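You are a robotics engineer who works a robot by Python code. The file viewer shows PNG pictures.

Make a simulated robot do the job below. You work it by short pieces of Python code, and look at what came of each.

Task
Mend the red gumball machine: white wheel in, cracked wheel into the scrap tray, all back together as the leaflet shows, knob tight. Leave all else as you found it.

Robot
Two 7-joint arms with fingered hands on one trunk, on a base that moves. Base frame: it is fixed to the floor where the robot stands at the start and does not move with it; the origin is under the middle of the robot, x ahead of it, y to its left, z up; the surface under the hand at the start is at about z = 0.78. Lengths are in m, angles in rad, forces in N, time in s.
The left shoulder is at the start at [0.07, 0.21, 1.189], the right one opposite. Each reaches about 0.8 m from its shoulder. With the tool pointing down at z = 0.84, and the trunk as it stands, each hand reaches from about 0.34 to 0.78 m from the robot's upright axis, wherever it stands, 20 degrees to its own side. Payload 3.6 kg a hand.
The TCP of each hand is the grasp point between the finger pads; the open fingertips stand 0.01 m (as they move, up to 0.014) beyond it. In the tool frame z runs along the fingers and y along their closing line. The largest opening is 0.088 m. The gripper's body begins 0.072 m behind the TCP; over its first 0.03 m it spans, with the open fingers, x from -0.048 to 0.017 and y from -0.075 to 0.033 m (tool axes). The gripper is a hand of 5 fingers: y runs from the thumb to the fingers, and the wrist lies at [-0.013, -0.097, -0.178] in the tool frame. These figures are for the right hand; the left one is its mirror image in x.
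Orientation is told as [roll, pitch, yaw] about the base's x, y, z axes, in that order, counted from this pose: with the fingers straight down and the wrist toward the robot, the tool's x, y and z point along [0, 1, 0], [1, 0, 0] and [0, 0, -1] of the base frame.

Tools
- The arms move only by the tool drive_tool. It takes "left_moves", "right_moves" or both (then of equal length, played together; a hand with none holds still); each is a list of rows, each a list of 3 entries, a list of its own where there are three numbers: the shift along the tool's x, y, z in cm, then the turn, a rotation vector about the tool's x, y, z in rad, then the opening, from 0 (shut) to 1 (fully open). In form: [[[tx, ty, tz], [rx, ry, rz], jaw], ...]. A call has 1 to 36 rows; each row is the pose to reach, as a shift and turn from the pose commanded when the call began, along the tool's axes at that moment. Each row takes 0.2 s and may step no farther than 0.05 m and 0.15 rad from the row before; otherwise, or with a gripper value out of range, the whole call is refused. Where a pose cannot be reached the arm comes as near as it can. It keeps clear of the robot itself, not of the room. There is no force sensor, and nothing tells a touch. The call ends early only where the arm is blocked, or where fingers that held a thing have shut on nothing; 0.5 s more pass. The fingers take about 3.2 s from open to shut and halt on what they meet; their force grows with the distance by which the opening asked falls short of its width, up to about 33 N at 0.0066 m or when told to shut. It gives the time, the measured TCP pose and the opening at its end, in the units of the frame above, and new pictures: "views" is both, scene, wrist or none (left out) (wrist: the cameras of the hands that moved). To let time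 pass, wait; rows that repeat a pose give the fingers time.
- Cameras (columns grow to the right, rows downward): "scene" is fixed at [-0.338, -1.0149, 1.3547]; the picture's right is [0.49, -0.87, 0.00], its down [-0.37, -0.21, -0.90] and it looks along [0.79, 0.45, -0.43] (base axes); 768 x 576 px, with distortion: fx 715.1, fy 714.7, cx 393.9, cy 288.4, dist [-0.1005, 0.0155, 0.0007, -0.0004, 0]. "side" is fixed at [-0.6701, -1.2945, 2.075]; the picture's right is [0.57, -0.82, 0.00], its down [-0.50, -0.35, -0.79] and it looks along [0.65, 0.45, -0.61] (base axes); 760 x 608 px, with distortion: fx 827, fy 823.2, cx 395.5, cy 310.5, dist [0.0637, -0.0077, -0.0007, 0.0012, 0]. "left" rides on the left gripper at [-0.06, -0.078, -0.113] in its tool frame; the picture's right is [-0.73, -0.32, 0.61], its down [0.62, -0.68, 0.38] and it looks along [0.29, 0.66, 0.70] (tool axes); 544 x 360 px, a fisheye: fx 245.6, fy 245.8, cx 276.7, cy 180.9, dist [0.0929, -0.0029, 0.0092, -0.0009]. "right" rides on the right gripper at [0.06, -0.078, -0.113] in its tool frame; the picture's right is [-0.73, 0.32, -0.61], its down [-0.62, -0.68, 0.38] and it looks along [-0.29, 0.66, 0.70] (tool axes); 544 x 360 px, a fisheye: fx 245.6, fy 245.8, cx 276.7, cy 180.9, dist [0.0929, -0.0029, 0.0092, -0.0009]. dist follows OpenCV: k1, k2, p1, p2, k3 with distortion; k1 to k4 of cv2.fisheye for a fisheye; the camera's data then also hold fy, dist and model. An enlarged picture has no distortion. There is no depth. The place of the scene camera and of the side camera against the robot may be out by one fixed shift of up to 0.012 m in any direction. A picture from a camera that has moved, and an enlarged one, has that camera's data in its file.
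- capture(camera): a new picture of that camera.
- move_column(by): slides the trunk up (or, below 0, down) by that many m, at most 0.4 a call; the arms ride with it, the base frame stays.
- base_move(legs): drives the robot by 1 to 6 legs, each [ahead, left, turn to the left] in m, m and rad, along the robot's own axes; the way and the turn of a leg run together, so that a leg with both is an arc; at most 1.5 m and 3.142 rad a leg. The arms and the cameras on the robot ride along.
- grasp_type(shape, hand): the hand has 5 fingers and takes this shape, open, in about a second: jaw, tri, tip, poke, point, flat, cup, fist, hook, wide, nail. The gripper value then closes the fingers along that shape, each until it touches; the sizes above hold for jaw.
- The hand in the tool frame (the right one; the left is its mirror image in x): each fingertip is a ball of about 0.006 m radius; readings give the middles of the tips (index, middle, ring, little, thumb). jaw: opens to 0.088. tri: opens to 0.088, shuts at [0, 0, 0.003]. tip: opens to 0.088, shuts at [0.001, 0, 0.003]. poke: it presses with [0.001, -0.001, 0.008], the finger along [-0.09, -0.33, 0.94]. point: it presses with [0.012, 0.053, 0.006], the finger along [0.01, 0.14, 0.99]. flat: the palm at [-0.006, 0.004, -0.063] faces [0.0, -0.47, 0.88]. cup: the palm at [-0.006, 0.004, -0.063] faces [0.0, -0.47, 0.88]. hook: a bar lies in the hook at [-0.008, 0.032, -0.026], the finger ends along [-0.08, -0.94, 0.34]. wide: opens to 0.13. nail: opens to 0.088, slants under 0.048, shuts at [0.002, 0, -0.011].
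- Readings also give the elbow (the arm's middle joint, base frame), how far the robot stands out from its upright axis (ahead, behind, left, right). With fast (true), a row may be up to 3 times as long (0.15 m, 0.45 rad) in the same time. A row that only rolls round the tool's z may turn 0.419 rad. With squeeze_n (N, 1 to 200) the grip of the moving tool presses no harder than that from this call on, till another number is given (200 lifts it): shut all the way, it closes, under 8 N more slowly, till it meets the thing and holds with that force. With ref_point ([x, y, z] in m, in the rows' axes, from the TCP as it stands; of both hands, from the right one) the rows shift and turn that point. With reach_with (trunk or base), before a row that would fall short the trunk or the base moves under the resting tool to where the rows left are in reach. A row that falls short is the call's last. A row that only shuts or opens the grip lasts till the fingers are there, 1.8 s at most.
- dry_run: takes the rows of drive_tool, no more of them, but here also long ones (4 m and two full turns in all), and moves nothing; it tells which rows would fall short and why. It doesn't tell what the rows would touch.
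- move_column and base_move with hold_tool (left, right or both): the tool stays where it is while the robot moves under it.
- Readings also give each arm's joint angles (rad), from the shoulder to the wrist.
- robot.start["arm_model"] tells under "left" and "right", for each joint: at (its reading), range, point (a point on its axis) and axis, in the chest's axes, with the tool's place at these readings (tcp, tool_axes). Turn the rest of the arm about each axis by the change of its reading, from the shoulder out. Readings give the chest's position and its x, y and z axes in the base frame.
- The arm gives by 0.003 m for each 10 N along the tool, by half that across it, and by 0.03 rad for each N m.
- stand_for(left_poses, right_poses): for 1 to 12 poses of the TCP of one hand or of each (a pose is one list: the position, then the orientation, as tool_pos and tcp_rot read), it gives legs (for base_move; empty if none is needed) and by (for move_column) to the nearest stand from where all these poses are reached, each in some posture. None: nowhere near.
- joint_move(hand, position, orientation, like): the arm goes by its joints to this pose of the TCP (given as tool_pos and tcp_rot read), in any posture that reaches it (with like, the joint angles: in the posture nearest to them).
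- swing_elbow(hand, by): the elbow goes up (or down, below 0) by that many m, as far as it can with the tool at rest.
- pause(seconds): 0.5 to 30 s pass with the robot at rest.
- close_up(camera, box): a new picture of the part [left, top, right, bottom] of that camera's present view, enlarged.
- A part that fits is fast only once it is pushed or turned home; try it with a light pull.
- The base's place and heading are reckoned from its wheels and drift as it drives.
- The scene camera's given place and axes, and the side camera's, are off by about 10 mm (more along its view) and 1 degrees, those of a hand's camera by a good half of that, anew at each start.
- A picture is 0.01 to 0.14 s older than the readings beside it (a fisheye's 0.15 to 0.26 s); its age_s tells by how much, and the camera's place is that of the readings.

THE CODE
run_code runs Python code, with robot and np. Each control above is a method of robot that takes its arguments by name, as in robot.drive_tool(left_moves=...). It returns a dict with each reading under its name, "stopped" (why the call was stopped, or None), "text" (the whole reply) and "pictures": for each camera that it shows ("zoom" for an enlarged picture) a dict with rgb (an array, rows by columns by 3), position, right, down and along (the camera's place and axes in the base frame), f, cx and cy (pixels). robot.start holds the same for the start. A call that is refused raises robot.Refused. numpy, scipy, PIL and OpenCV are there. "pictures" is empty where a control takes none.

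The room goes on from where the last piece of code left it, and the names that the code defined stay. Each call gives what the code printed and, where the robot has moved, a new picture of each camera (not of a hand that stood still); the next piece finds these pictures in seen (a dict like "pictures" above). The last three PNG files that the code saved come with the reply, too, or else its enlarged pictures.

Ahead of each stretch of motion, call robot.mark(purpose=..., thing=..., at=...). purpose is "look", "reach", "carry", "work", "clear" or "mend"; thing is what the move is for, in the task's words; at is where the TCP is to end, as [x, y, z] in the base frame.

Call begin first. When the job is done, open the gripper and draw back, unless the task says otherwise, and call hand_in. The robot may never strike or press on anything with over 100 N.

Request:
begin()

```text
The code runs in /workdir/runs/start0.
time_s: 0.0
left_tool_pos: [0.5409, -0.0891, 1.1994]
left_tcp_rot: [0.001, 0.001, 0.0]
left_grip_width: 0.0874
left_shape: jaw
left_fingertips: [[-0.005, 0.0494, 0.002], [0.0099, 0.05, 0.0029], [0.0227, 0.0504, -0.0003], [0.0364, 0.0482, -0.0164], [-0.0002, -0.0495, 0.0012]]
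left_joint angles: [2.147, 0.044, -1.717, 1.342, -1.606, 1.41, -1.834]
left_elbow: [0.3302, 0.1943, 1.3528]
right_tool_pos: [0.3212, -0.4695, 1.0961]
right_tcp_rot: [0.003, 0.003, 0.002]
right_grip_width: 0.0874
right_shape: jaw
right_fingertips: [[0.0051, 0.0491, 0.0022], [-0.0096, 0.0498, 0.0032], [-0.0234, 0.0499, -0.0002], [-0.0365, 0.0485, -0.0165], [0.0007, -0.0505, 0.0013]]
right_joint angles: [-1.115, 1.084, 1.609, 2.208, 1.564, -1.412, 0.15]
right_elbow: [-0.0374, -0.4961, 1.1369]
trunk travel left (down, up): [-0.724, 0.216]
robot x, y, heading: [-0.0012, -0.0035, 0.007]
stands out: [0.605, 0.267, 0.267, 0.557]
chest position: [0.0025, -0.0023, 1.1898]
chest axes: [[1.0, 0.0, -0.0018], [0.0, 1.0, 0.0019], [0.0018, -0.0019, 1.0]]
at 0 s; pictures: scene, right, left, side
```

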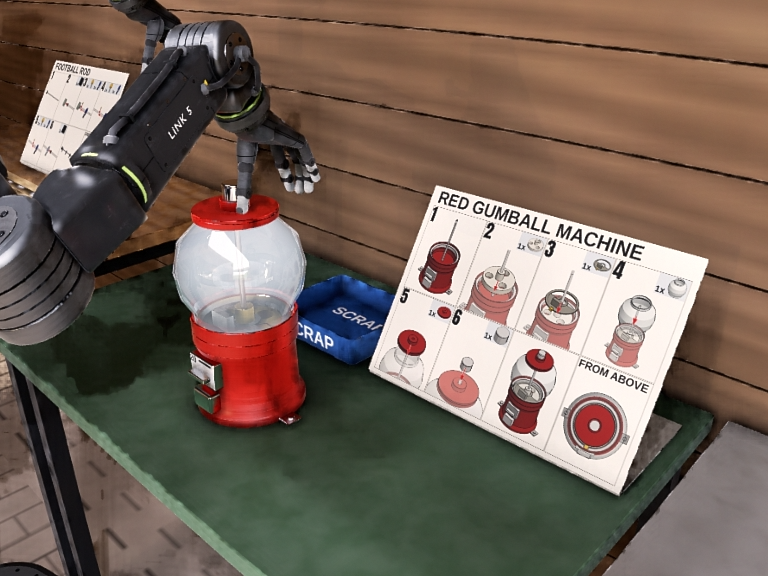

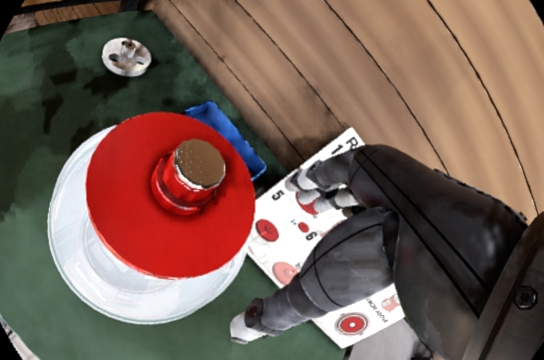

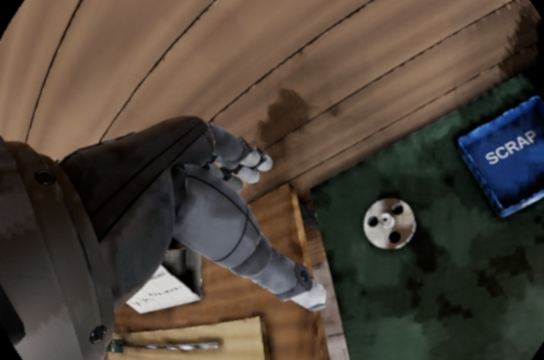

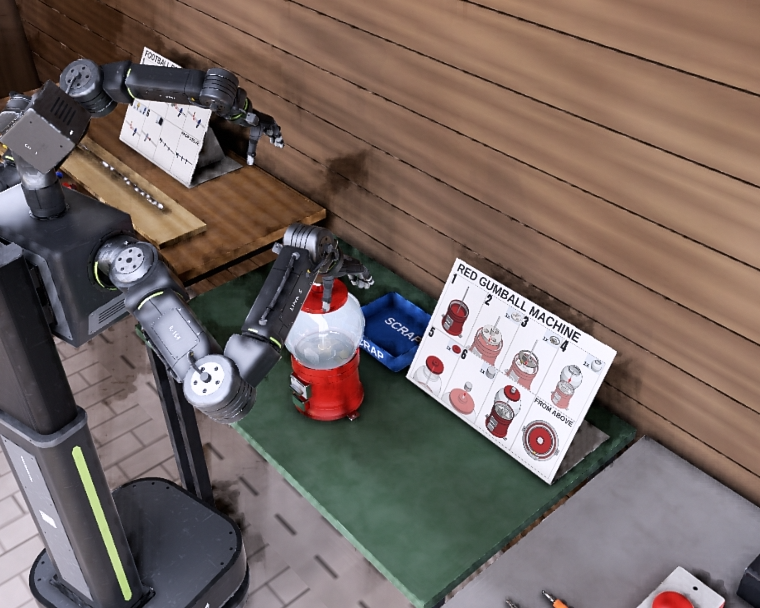

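```python
from PIL import Image
def sv(r,name,key='zoom'):
    Image.fromarray(np.asarray(r['pictures'][key]['rgb']).astype('uint8')).save(name)
r=robot.close_up(camera='scene',box=[400,190,570,350]); sv(r,'a.png')
print(r['text'])
r=robot.close_up(camera='scene',box=[530,230,700,390]); sv(r,'b.png')
r=robot.close_up(camera='scene',box=[365,285,535,445]); sv(r,'c.png')
print(robot.start.keys())
print({k:v for k,v in r['pictures']['zoom'].items() if k!='rgb'})
print(robot.start['arm_model'])
```

```text
3.57 times; it has an f, cx and cy of its own
dict_keys(['stopped', 'text', 'time_s', 'left_tool_pos', 'left_tcp_rot', 'left_grip_width', 'left_shape', 'left_fingertips', 'left_joint angles', 'left_elbow', 'right_tool_pos', 'right_tcp_rot', 'right_grip_width', 'right_shape', 'right_fingertips', 'right_joint angles', 'right_elbow', 'trunk travel left (down, up)', 'robot x, y, heading', 'stands out', 'chest position', 'chest axes', 'pictures', 'arm_model'])
{'position': array([-0.338 , -1.0149,  1.3547]), 'right': array([ 0.4943, -0.8693,  0.    ]), 'down': array([-0.3723, -0.2117, -0.9036]), 'along': array([ 0.7855,  0.4467, -0.4283]), 'f': 2551.1, 'cx': 181.7, 'cy': 12.3, 'age_s': 0.041}
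{'left': {'at': [2.14763, 0.04416, -1.71671, 1.34181, -1.60553, 1.41023, -1.83417], 'range': [[-1.15192, 2.96706], [-0.40143, 2.56563], [-2.56563, 2.56563], [0.03491, 2.51327], [-2.86234, 2.86234], [-1.41372, 1.41372], [-3.00197, 3.00197]], 'point': [[0.0679, 0.1447, 0.0], [0.0679, 0.2126, -0.0001], [0.1449, 0.2167, 0.0501], [0.3278, 0.1977, 0.1646], [0.379, 0.1167, 0.1836], [0.439, -0.0719, 0.1896], [0.4722, -0.072, 0.1458]], 'axis': [[0.0, -1.0, 0.0019], [-0.5468, 0.0016, 0.8372], [-0.8364, -0.0452, -0.5462], [0.5357, 0.1436, -0.8321], [-0.3028, 0.9525, -0.0305], [0.7692, 0.2632, 0.5823], [-0.6039, 0.0014, 0.7971]], 'slides': [False, False, False, False, False, False, False], 'tcp': [0.5363, -0.0849, 0.0121], 'tool_axes': [[-0.0015, 1.0, -0.0029], [1.0, 0.0015, 0.0026], [0.0026, -0.0029, -1.0]]}, 'right': {'at': [-1.11596, 1.08315, 1.60954, 2.20767, 1.56451, -1.41249, 0.15097], 'range': [[-1.15192, 2.96706], [-0.40143, 2.56563], [-2.56563, 2.56563], [0.03491, 2.51327], [-2.86234, 2.86234], [-1.41372, 1.41372], [-3.00197, 3.00197]], 'point': [[0.0679, -0.1401, 0.0005], [0.0679, -0.208, 0.0007], [0.0292, -0.2893, -0.0182], [-0.0386, -0.4927, -0.0498], [0.0464, -0.5076, -0.0041], [0.2194, -0.4779, 0.0877], [0.2526, -0.478, 0.0439]], 'axis': [[0.0, -1.0, 0.0019], [-0.4409, 0.0017, 0.8976], [-0.4205, -0.8839, -0.2049], [-0.4713, 0.0199, 0.8818], [0.8734, 0.1498, 0.4634], [0.1199, -0.9884, 0.0935], [0.6038, -0.0021, -0.7971]], 'slides': [False, False, False, False, False, False, False], 'tcp': [0.3167, -0.4658, -0.0899], 'tool_axes': [[-0.0001, 1.0, -0.0027], [1.0, 0.0001, 0.0025], [0.0025, -0.0027, -1.0]]}}
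at 0 s; pictures: a.png, b.png, c.png
```

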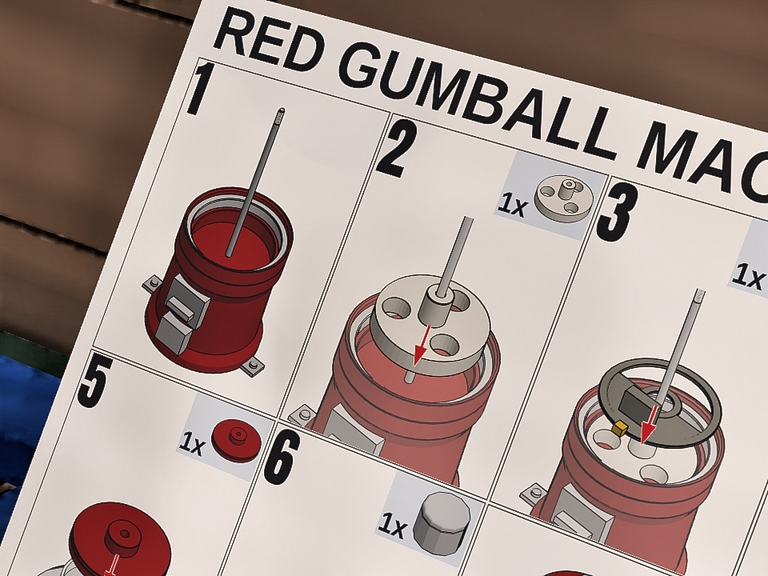

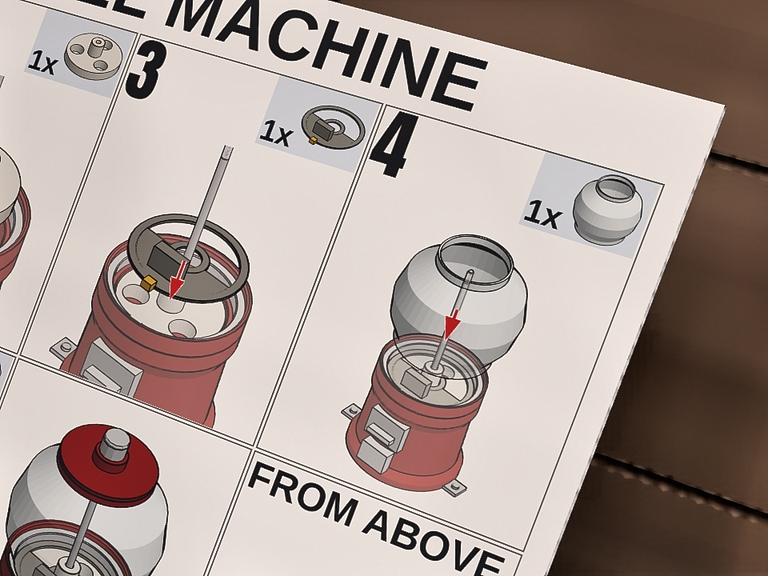

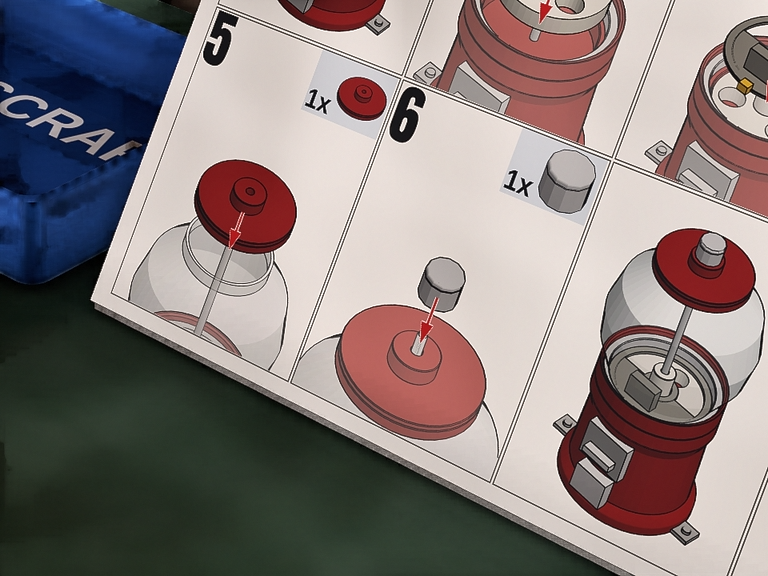

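```python
r=robot.close_up(camera='scene',box=[545,375,650,470]); sv(r,'a.png')
r=robot.close_up(camera='scene',box=[515,265,615,345]); sv(r,'b.png')
r=robot.close_up(camera='scene',box=[150,170,340,440]); sv(r,'c.png')
```

```text
at 0 s; pictures: a.png, b.png, c.png
```

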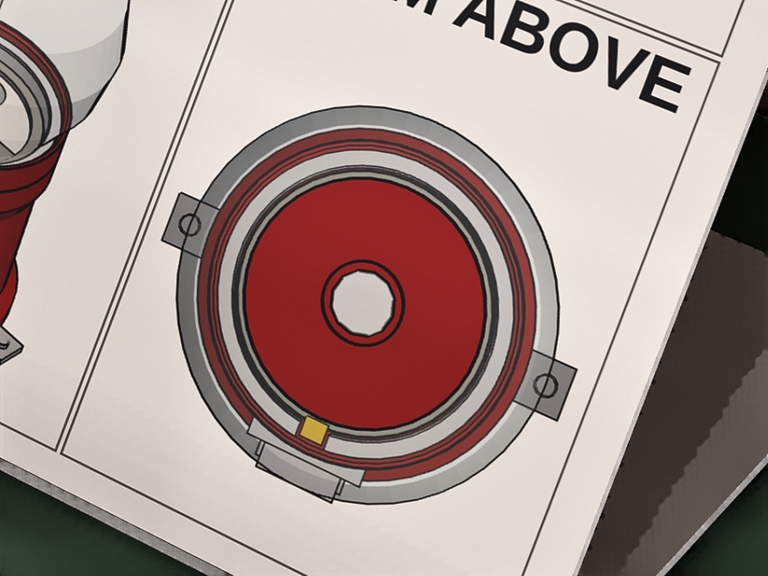

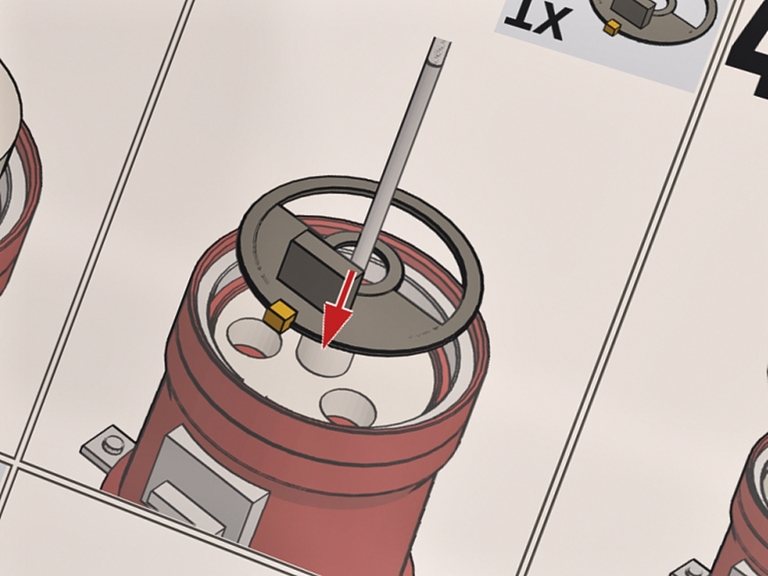

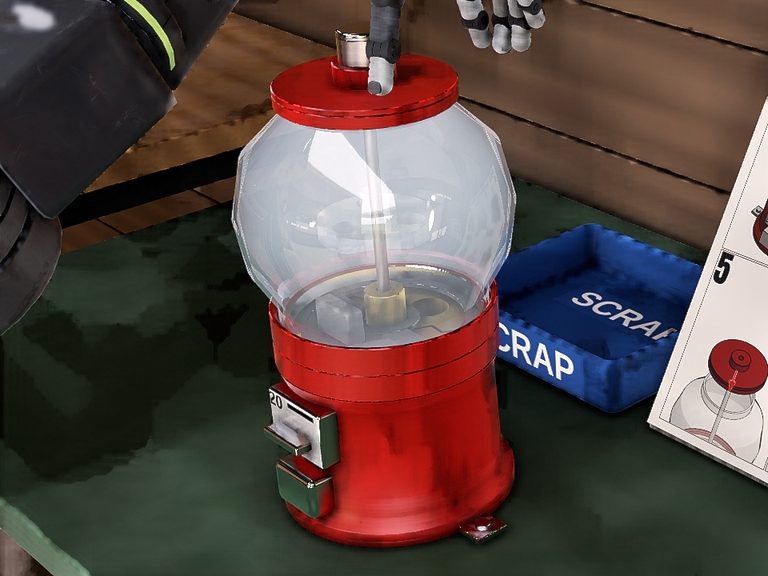

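```python
r=robot.close_up(camera='scene',box=[175,165,303,261]); sv(r,'a.png'); Z1=r['pictures']['zoom']
r=robot.close_up(camera='scene',box=[180,270,308,366]); sv(r,'b.png'); Z2=r['pictures']['zoom']
r=robot.close_up(camera='side',box=[255,265,405,430]); sv(r,'c.png'); Z3=r['pictures']['zoom']
```

```text
at 0 s; pictures: a.png, b.png, c.png
```

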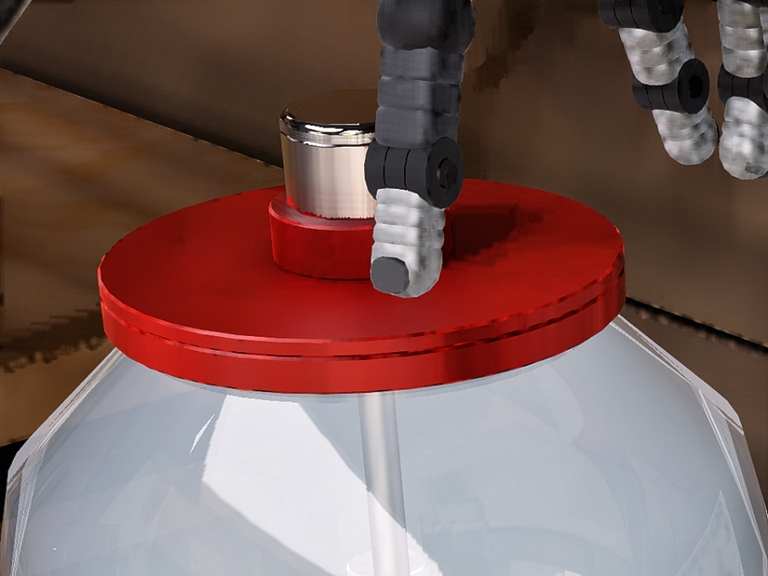

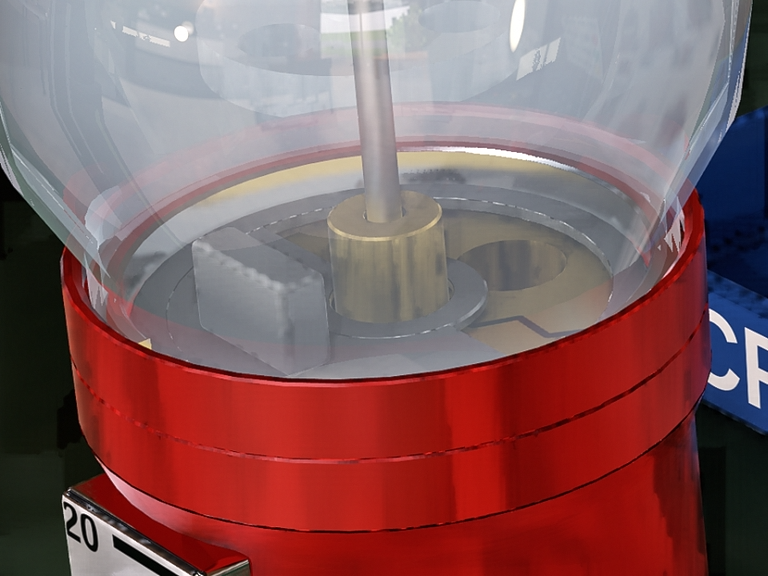

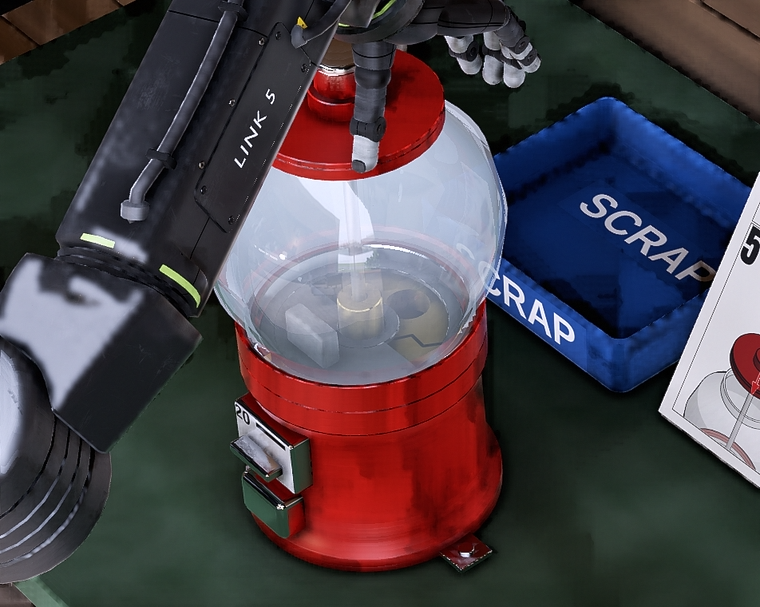

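```python
import cv2, pickle
from scipy.spatial.transform import Rotation as Rot
from scipy.optimize import least_squares
P0=robot.start['pictures']
for k,p in P0.items(): print(k,{a:b for a,b in p.items() if a!='rgb'})
r=robot.close_up(camera='right',box=[30,90,290,340]); sv(r,'a.png'); ZR=r['pictures']['zoom']
print({a:b for a,b in ZR.items() if a!='rgb'}, ZR['rgb'].shape)
r=robot.close_up(camera='right',box=[85,25,175,90]); sv(r,'b.png'); ZRw=r['pictures']['zoom']
r=robot.close_up(camera='left',box=[345,190,435,256]); sv(r,'c.png'); ZLw=r['pictures']['zoom']
print({a:b for a,b in ZLw.items() if a!='rgb'}, ZLw['rgb'].shape)
```

```text
scene {'position': array([-0.338 , -1.0149,  1.3547]), 'right': array([ 0.4943, -0.8693,  0.    ]), 'down': array([-0.3723, -0.2117, -0.9036]), 'along': array([ 0.7855,  0.4467, -0.4283]), 'f': 715.1, 'cx': 393.9, 'cy': 288.4, 'fy': 714.7, 'dist': array([-0.1005,  0.0155,  0.0007, -0.0004,  0.    ]), 'model': 'radial', 'age_s': 0.041}
right {'position': array([ 0.2433, -0.4089,  1.2084]), 'right': array([ 0.3238, -0.7259,  0.6069]), 'down': array([-0.6807, -0.6242, -0.3835]), 'along': array([ 0.6572, -0.2889, -0.6961]), 'f': 245.6, 'cx': 276.7, 'cy': 180.9, 'fy': 245.8, 'dist': array([ 0.0929, -0.0029,  0.0092, -0.0009]), 'model': 'fisheye', 'age_s': 0.187}
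left {'position': array([ 0.4636, -0.1479,  1.3118]), 'right': array([-0.3218, -0.7251, -0.6088]), 'down': array([-0.6831,  0.6231, -0.3811]), 'along': array([ 0.6557,  0.2932, -0.6958]), 'f': 245.6, 'cx': 276.7, 'cy': 180.9, 'fy': 245.8, 'dist': array([ 0.0929, -0.0029,  0.0092, -0.0009]), 'model': 'fisheye', 'age_s': 0.212}
side {'position': array([-0.6701, -1.2945,  2.075 ]), 'right': array([ 0.5701, -0.8216,  0.    ]), 'down': array([-0.5034, -0.3493, -0.7903]), 'along': array([ 0.6493,  0.4505, -0.6127]), 'f': 827.0, 'cx': 395.5, 'cy': 310.5, 'fy': 823.2, 'dist': array([ 0.0637, -0.0077, -0.0007,  0.0012,  0.    ]), 'model': 'radial', 'age_s': 0.04}
{'position': array([ 0.2433, -0.4089,  1.2084]), 'right': array([ 0.3238, -0.7259,  0.6069]), 'down': array([-0.6807, -0.6242, -0.3835]), 'along': array([ 0.6572, -0.2889, -0.6961]), 'f': 339.6, 'cx': 523.3, 'cy': 190.3, 'age_s': 0.187} (544, 544, 3)
{'position': array([ 0.4636, -0.1479,  1.3118]), 'right': array([-0.3218, -0.7251, -0.6088]), 'down': array([-0.6831,  0.6231, -0.3811]), 'along': array([ 0.6557,  0.2932, -0.6958]), 'f': 1203.3, 'cx': -341.4, 'cy': 39.3, 'age_s': 0.212} (544, 544, 3)
at 0 s; pictures: a.png, b.png, c.png
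```

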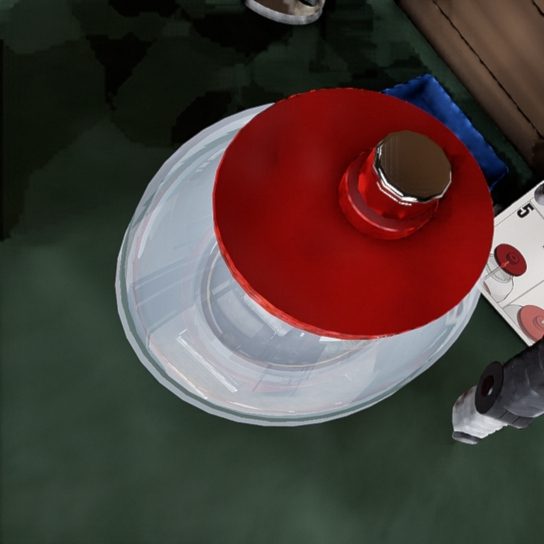

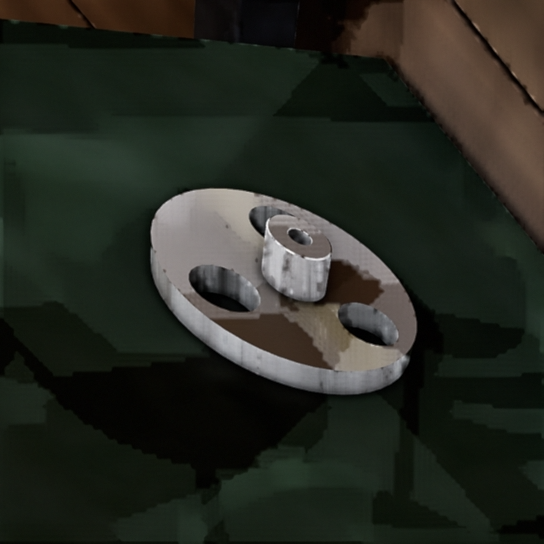

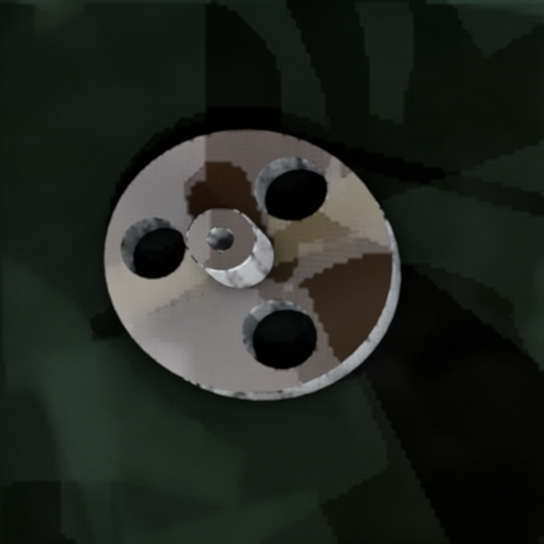

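```python
def camR(p): return np.array([p['right'],p['down'],p['along']],float)
def proj(p,X):
    X=np.atleast_2d(np.asarray(X,float)); c=(X-p['position'])@camR(p).T
    x=c[:,0]/c[:,2]; y=c[:,1]/c[:,2]
    fy=p.get('fy',p['f']); m=p.get('model')
    if m=='radial':
        k1,k2,p1,p2,k3=p['dist']; r2=x*x+y*y; g=1+k1*r2+k2*r2**2+k3*r2**3
        x,y=x*g+2*p1*x*y+p2*(r2+2*x*x), y*g+p1*(r2+2*y*y)+2*p2*x*y
    elif m=='fisheye':
        rr=np.hypot(c[:,0],c[:,1]); t=np.arctan2(rr,c[:,2]); k=p['dist']
        td=t*(1+k[0]*t**2+k[1]*t**4+k[2]*t**6+k[3]*t**8)
        x=c[:,0]/np.maximum(rr,1e-12)*td; y=c[:,1]/np.maximum(rr,1e-12)*td
    return np.stack([p['f']*x+p['cx'],fy*y+p['cy']],1)
def ray(p,uv):
    fy=p.get('fy',p['f']); m=p.get('model')
    K=np.array([[p['f'],0,p['cx']],[0,fy,p['cy']],[0,0,1.]])
    u=np.array([[uv]],float)
    if m=='radial': xy=cv2.undistortPoints(u,K,np.array(p['dist'],float))[0,0]
    elif m=='fisheye': xy=cv2.fisheye.undistortPoints(u,K,np.array(p['dist'],float))[0,0]
    else: xy=np.array([(uv[0]-p['cx'])/p['f'],(uv[1]-p['cy'])/fy])
    d=np.array([xy[0],xy[1],1.])@camR(p); return np.array(p['position'],float),d/np.linalg.norm(d)
def onz(p,uv,z):
    o,d=ray(p,uv); return o+d*(z-o[2])/d[2]
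def tri(obs):
    A=np.zeros((3,3)); b=np.zeros(3); rs=[ray(p,uv) for p,uv in obs]
    for o,d in rs:
        M=np.eye(3)-np.outer(d,d); A+=M; b+=M@o
    X=np.linalg.solve(A,b)
    return X,[np.linalg.norm(np.cross(X-o,d)) for o,d in rs]
np.set_printoptions(precision=4,suppress=True,linewidth=150)
print('knob top',tri([(Z1,(347,110)),(ZR,(414,165))]))
print('hub top old',tri([(Z2,(385,214)),(Z3,(359,298))]))
print('white hub top',tri([(ZRw,(300,237)),(ZLw,(220,239))]))
for nm,uv in dict(t1=(397,292),t2=(444,320),t3=(397,356)).items(): print(nm,onz(P0['side'],uv,0.81))
for nm,uv in dict(nr=(428,604),fr=(638,431),nl=(135,328),fl=(338,240),leafL=(406,377),leafR=(552,484)).items(): print(nm,onz(P0['side'],uv,0.78))
for nm,uv in dict(fl=(312,189),l=(346,358)).items(): print(nm,onz(P0['left'],uv,0.78))
print('leaf top L',tri([(P0['scene'],(437,185)),(P0['side'],(457,258))]))
print('leaf top R',tri([(P0['scene'],(709,260)),(P0['side'],(617,351))]))
print('leaf bot L',tri([(P0['scene'],(369,370)),(P0['side'],(406,377))]))
print('leaf bot R',tri([(P0['scene'],(620,494)),(P0['side'],(552,484))]))
R0=np.array([[0,1,0],[1,0,0],[0,0,-1.]]).T
def Rof(rot): return Rot.from_euler('xyz',rot).as_matrix()@R0
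def rotof(R): return Rot.from_matrix(R@R0.T).as_euler('xyz')
def tipsW(s,h): return np.array(s[h+'_tool_pos'])+np.array(s[h+'_fingertips'])@Rof(s[h+'_tcp_rot']).T
s=robot.start
for Z in (Z1,Z3,ZR): print(proj(Z,tipsW(s,'right')))
```

```text
knob top (array([ 0.3209, -0.4081,  1.092 ]), [np.float64(0.0037309481458055105), np.float64(0.0037309481458056046)])
hub top old (array([ 0.405 , -0.3394,  0.8633]), [np.float64(0.011103300898333467), np.float64(0.011103300898333382)])
white hub top (array([ 0.6505, -0.1168,  0.8054]), [np.float64(0.00438100141902055), np.float64(0.004381001419020447)])
t1 [ 0.7367 -0.3231  0.81  ]
t2 [ 0.707  -0.4842  0.81  ]
t3 [ 0.5296 -0.4663  0.81  ]
nr [ 0.0457 -0.8665  0.78  ]
fr [ 0.6505 -1.0087  0.78  ]
nl [0.2761 0.1468 0.78  ]
fl [ 0.8807 -0.0175  0.78  ]
leafL [ 0.5088 -0.5061  0.78  ]
leafR [ 0.4129 -0.9241  0.78  ]
fl [ 0.8553 -0.0083  0.78  ]
l [0.4518 0.1049 0.78  ]
leaf top L (array([ 0.7237, -0.4988,  0.9917]), [np.float64(0.0024893744436083184), np.float64(0.002489374443608237)])
leaf top R (array([ 0.6121, -0.9476,  0.995 ]), [np.float64(0.008482724583306634), np.float64(0.00848272458330677)])
leaf bot L (array([ 0.6226, -0.4227,  0.6525]), [np.float64(0.006129230333947498), np.float64(0.006129230333947555)])
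leaf bot R (array([ 0.4992, -0.902 ,  0.668 ]), [np.float64(0.010309393462321239), np.float64(0.010309393462321395)])
[[711.7375  71.8795]
 [768.9313  85.3488]
 [820.8431  79.1704]
 [864.3944  14.7402]
 [426.1084 194.082 ]]
[[456.2537  97.1172]
 [478.6962 107.1809]
 [499.1289 110.7662]
 [516.6703  95.9882]
 [347.9231 191.31  ]]
[[545.5766 175.3366]
 [563.7976 192.4725]
 [585.4719 205.6367]
 [624.6199 211.8403]
 [474.4928 375.4167]]
at 0 s; pictures: none, as the robot has not moved
```

```python
def zoom(cam,box,name=None):
    r=robot.close_up(camera=cam,box=[int(round(b)) for b in box]); p=dict(r['pictures']['zoom']); p['cam']=cam
    if name: Image.fromarray(np.asarray(p['rgb']).astype('uint8')).save(name)
    return p
for p,c in ((Z1,'scene'),(Z2,'scene'),(Z3,'side'),(ZR,'right'),(ZRw,'right'),(ZLw,'left')): p['cam']=c
for c in P0: P0[c]['cam']=c
def draw(p,pts,name,col=(0,255,0),lines=(),scale=1,pf=None):
    pf=pf or proj
    im=np.ascontiguousarray(np.asarray(p['rgb']).astype('uint8'))
    if scale!=1: im=cv2.resize(im,None,fx=scale,fy=scale,interpolation=cv2.INTER_CUBIC)
    if len(pts):
        for u in pf(p,pts): cv2.drawMarker(im,tuple(np.round((u+.5)*scale-.5).astype(int).tolist()),col,cv2.MARKER_CROSS,9,1)
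    for L in lines:
        u=(pf(p,L)+.5)*scale-.5
        for q in u: cv2.circle(im,tuple(np.round(q*16).astype(int).tolist()),12,col,-1,cv2.LINE_AA,4)
    Image.fromarray(im).save(name)
Fa=zoom('scene',[215,130,343,226]); draw(Fa,tipsW(s,'right'),'a.png')
Fb=zoom('side',[290,235,416,336]); draw(Fb,tipsW(s,'right'),'b.png')
Fc=zoom('side',[200,90,326,191]); draw(Fc,tipsW(s,'left'),'c.png')
```

```text
at 0 s; pictures: a.png, b.png, c.png
```

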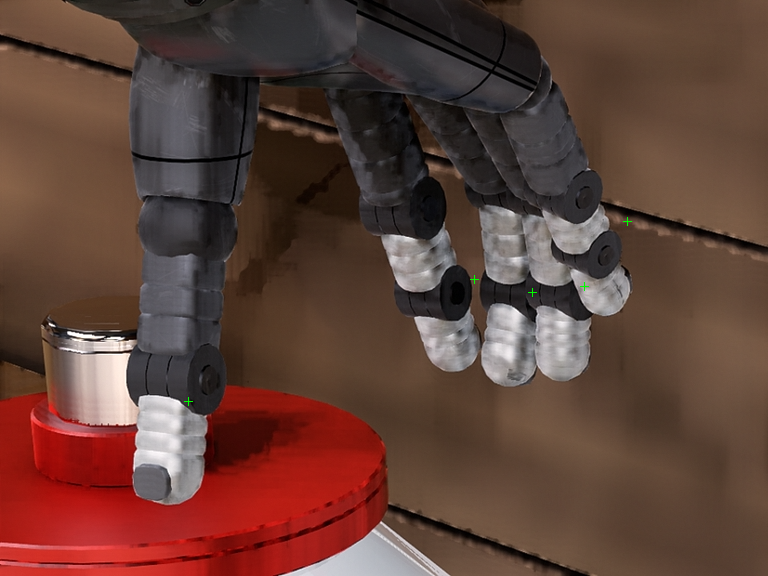

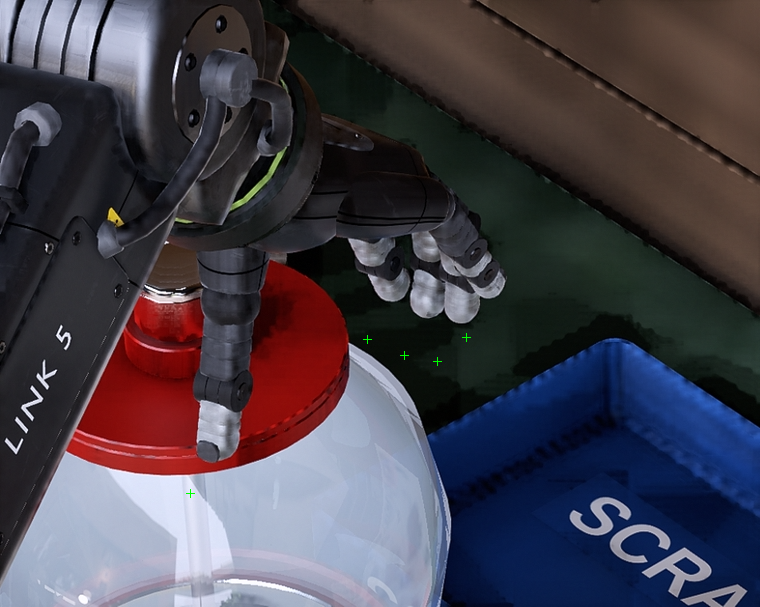

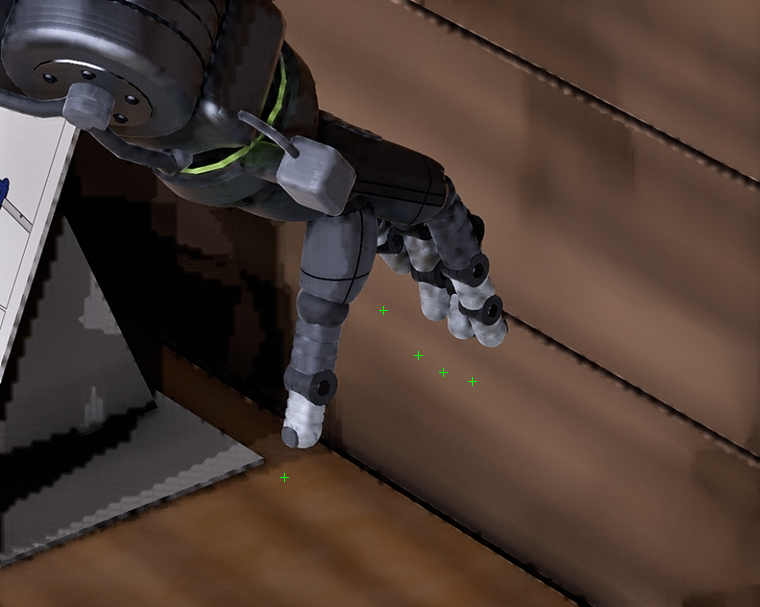

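```python
Fd=zoom('right',[215,120,435,355]); draw(Fd,tipsW(s,'right'),'a.png',scale=1.5)
Fe=zoom('left',[190,130,380,330]); draw(Fe,tipsW(s,'left'),'b.png',scale=1.5)
Ff=zoom('right',[140,120,250,230],'c.png')
```

```text
at 0 s; pictures: a.png, b.png, c.png
```

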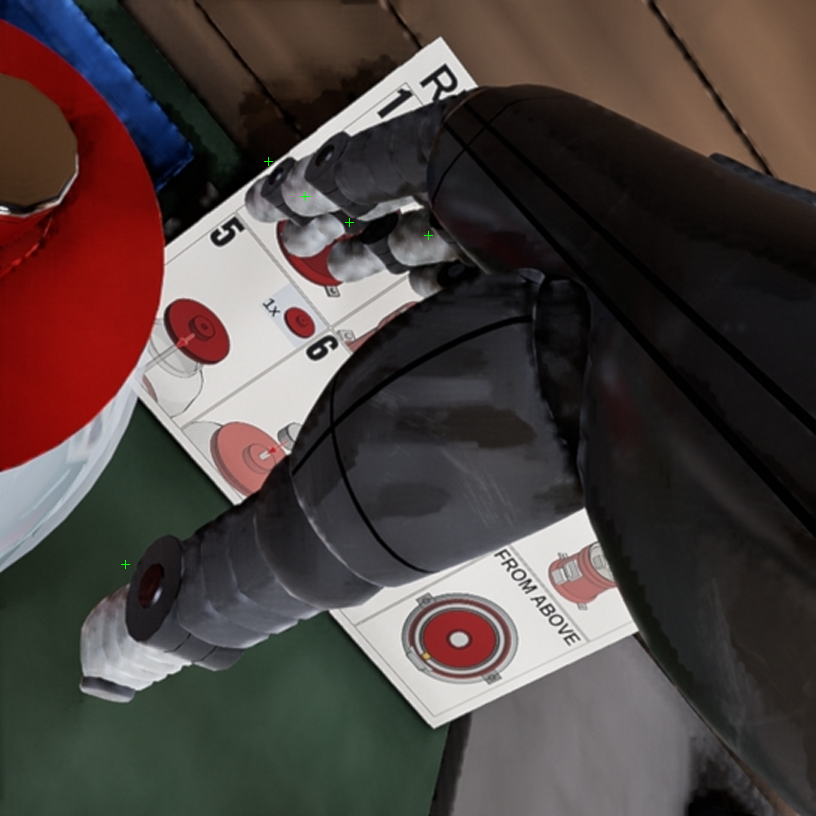

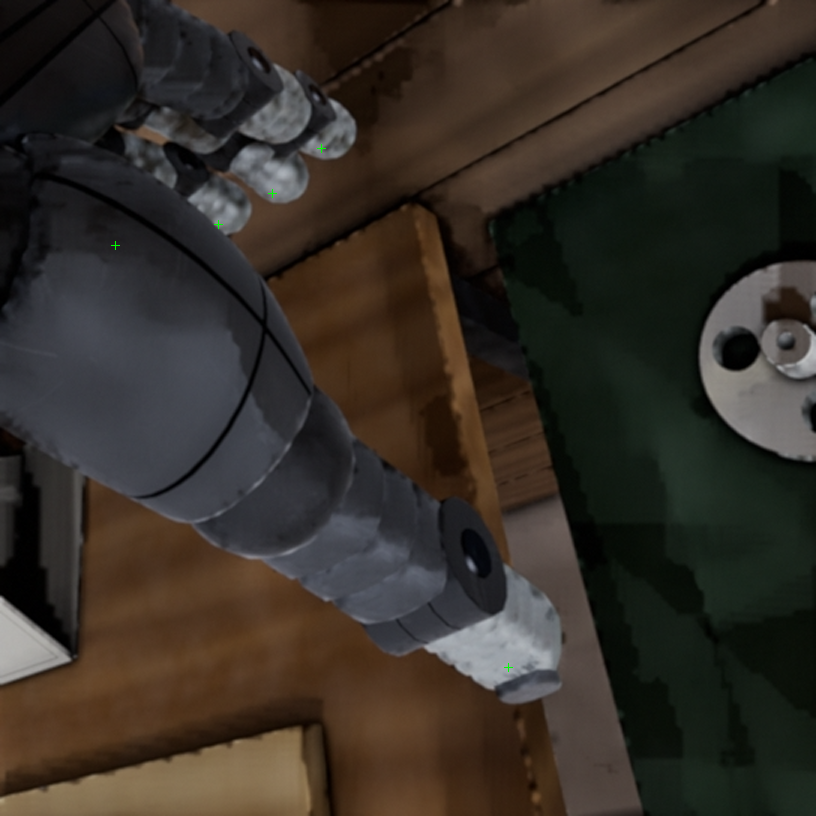

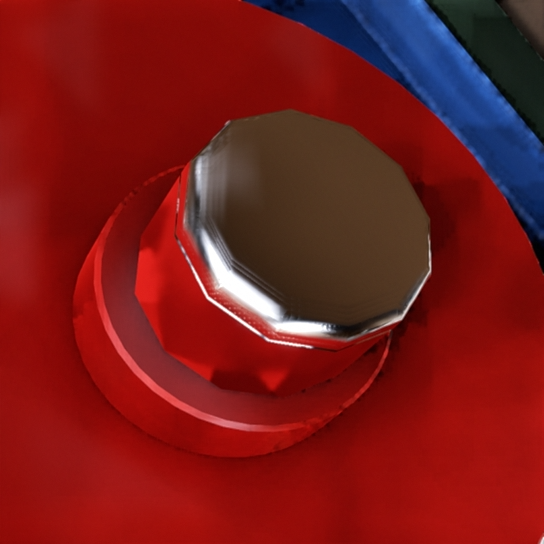

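```python
S1=zoom('scene',[545,375,650,470]); S2=zoom('scene',[365,285,535,445]); S3=zoom('scene',[530,230,700,390])
D1=zoom('side',[395,250,555,410],'a.png')
D2=zoom('side',[490,340,650,495],'b.png')
S4=zoom('scene',[380,150,508,246]); S5=zoom('scene',[590,400,718,500])
im=np.concatenate([S4['rgb'],S5['rgb']],1); Image.fromarray(im.astype('uint8')).save('c.png'); print(im.shape)
```

```text
(576, 1536, 3)
at 0 s; pictures: a.png, b.png, c.png
```

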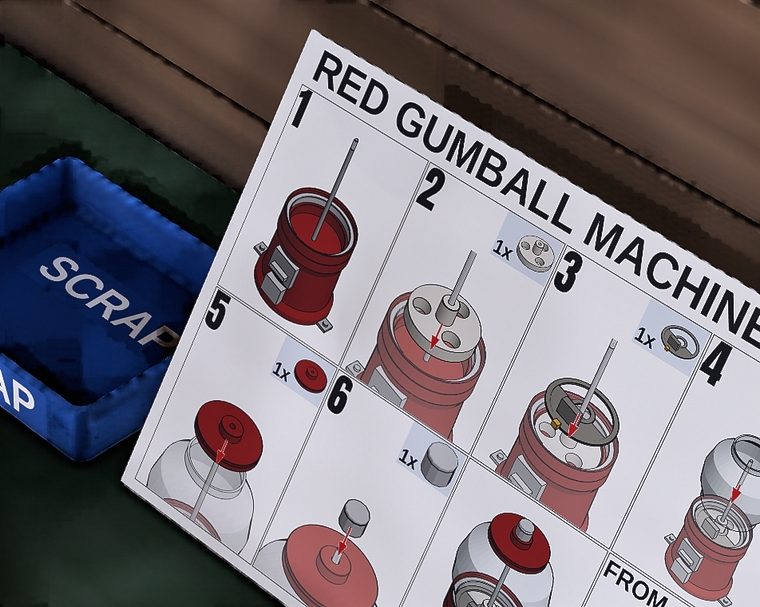

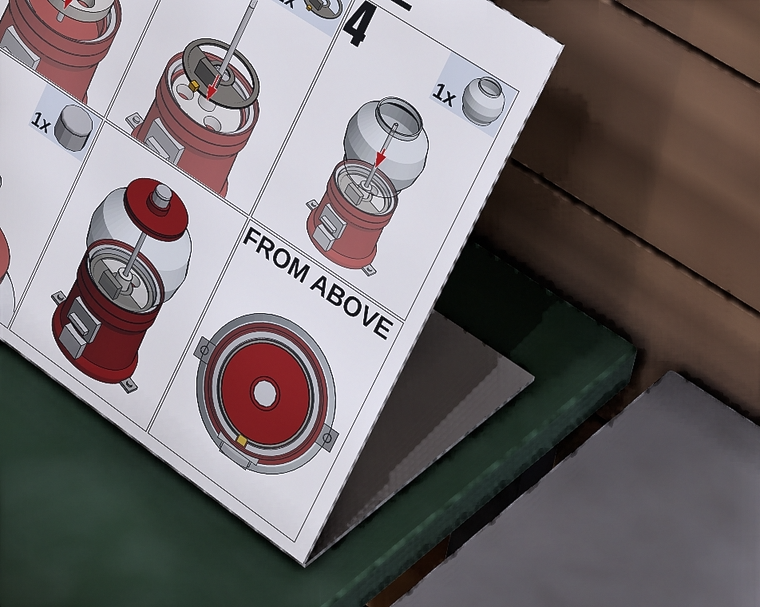

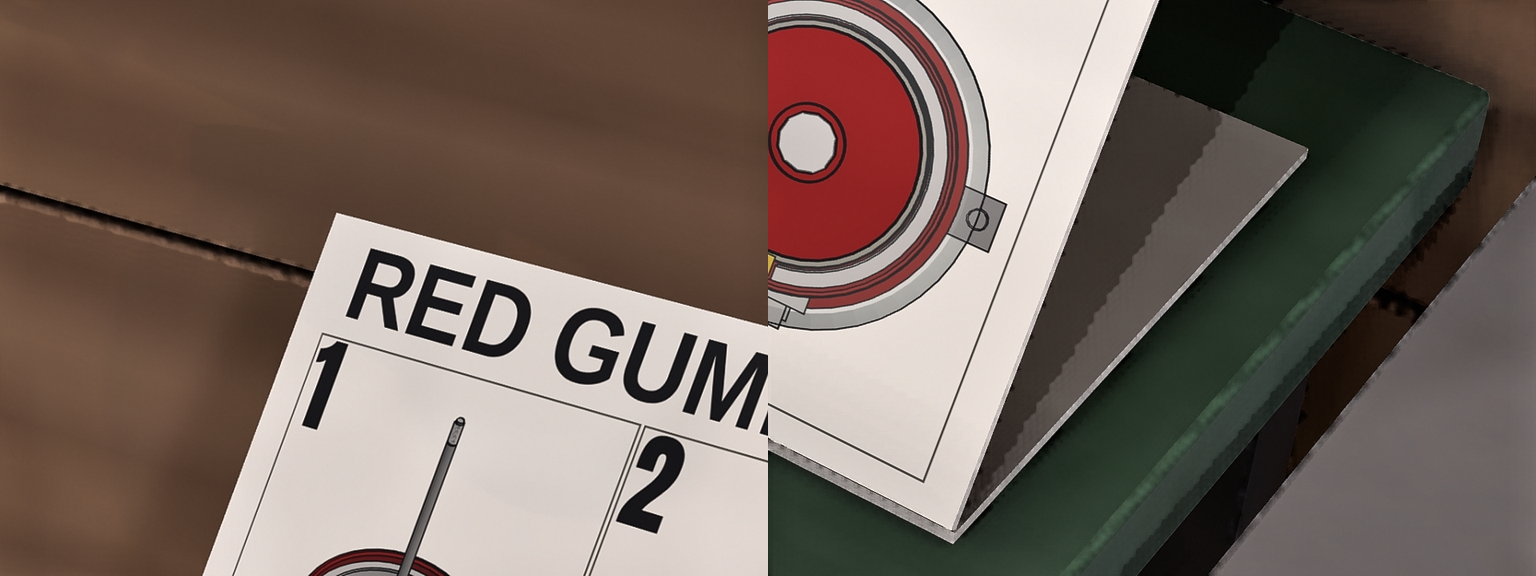

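```python
S6=zoom('scene',[180,340,308,436],'a.png')
D3=zoom('side',[270,330,396,431],'b.png')
S7=zoom('scene',[165,215,320,331],'c.png')
```

```text
at 0 s; pictures: a.png, b.png, c.png
```

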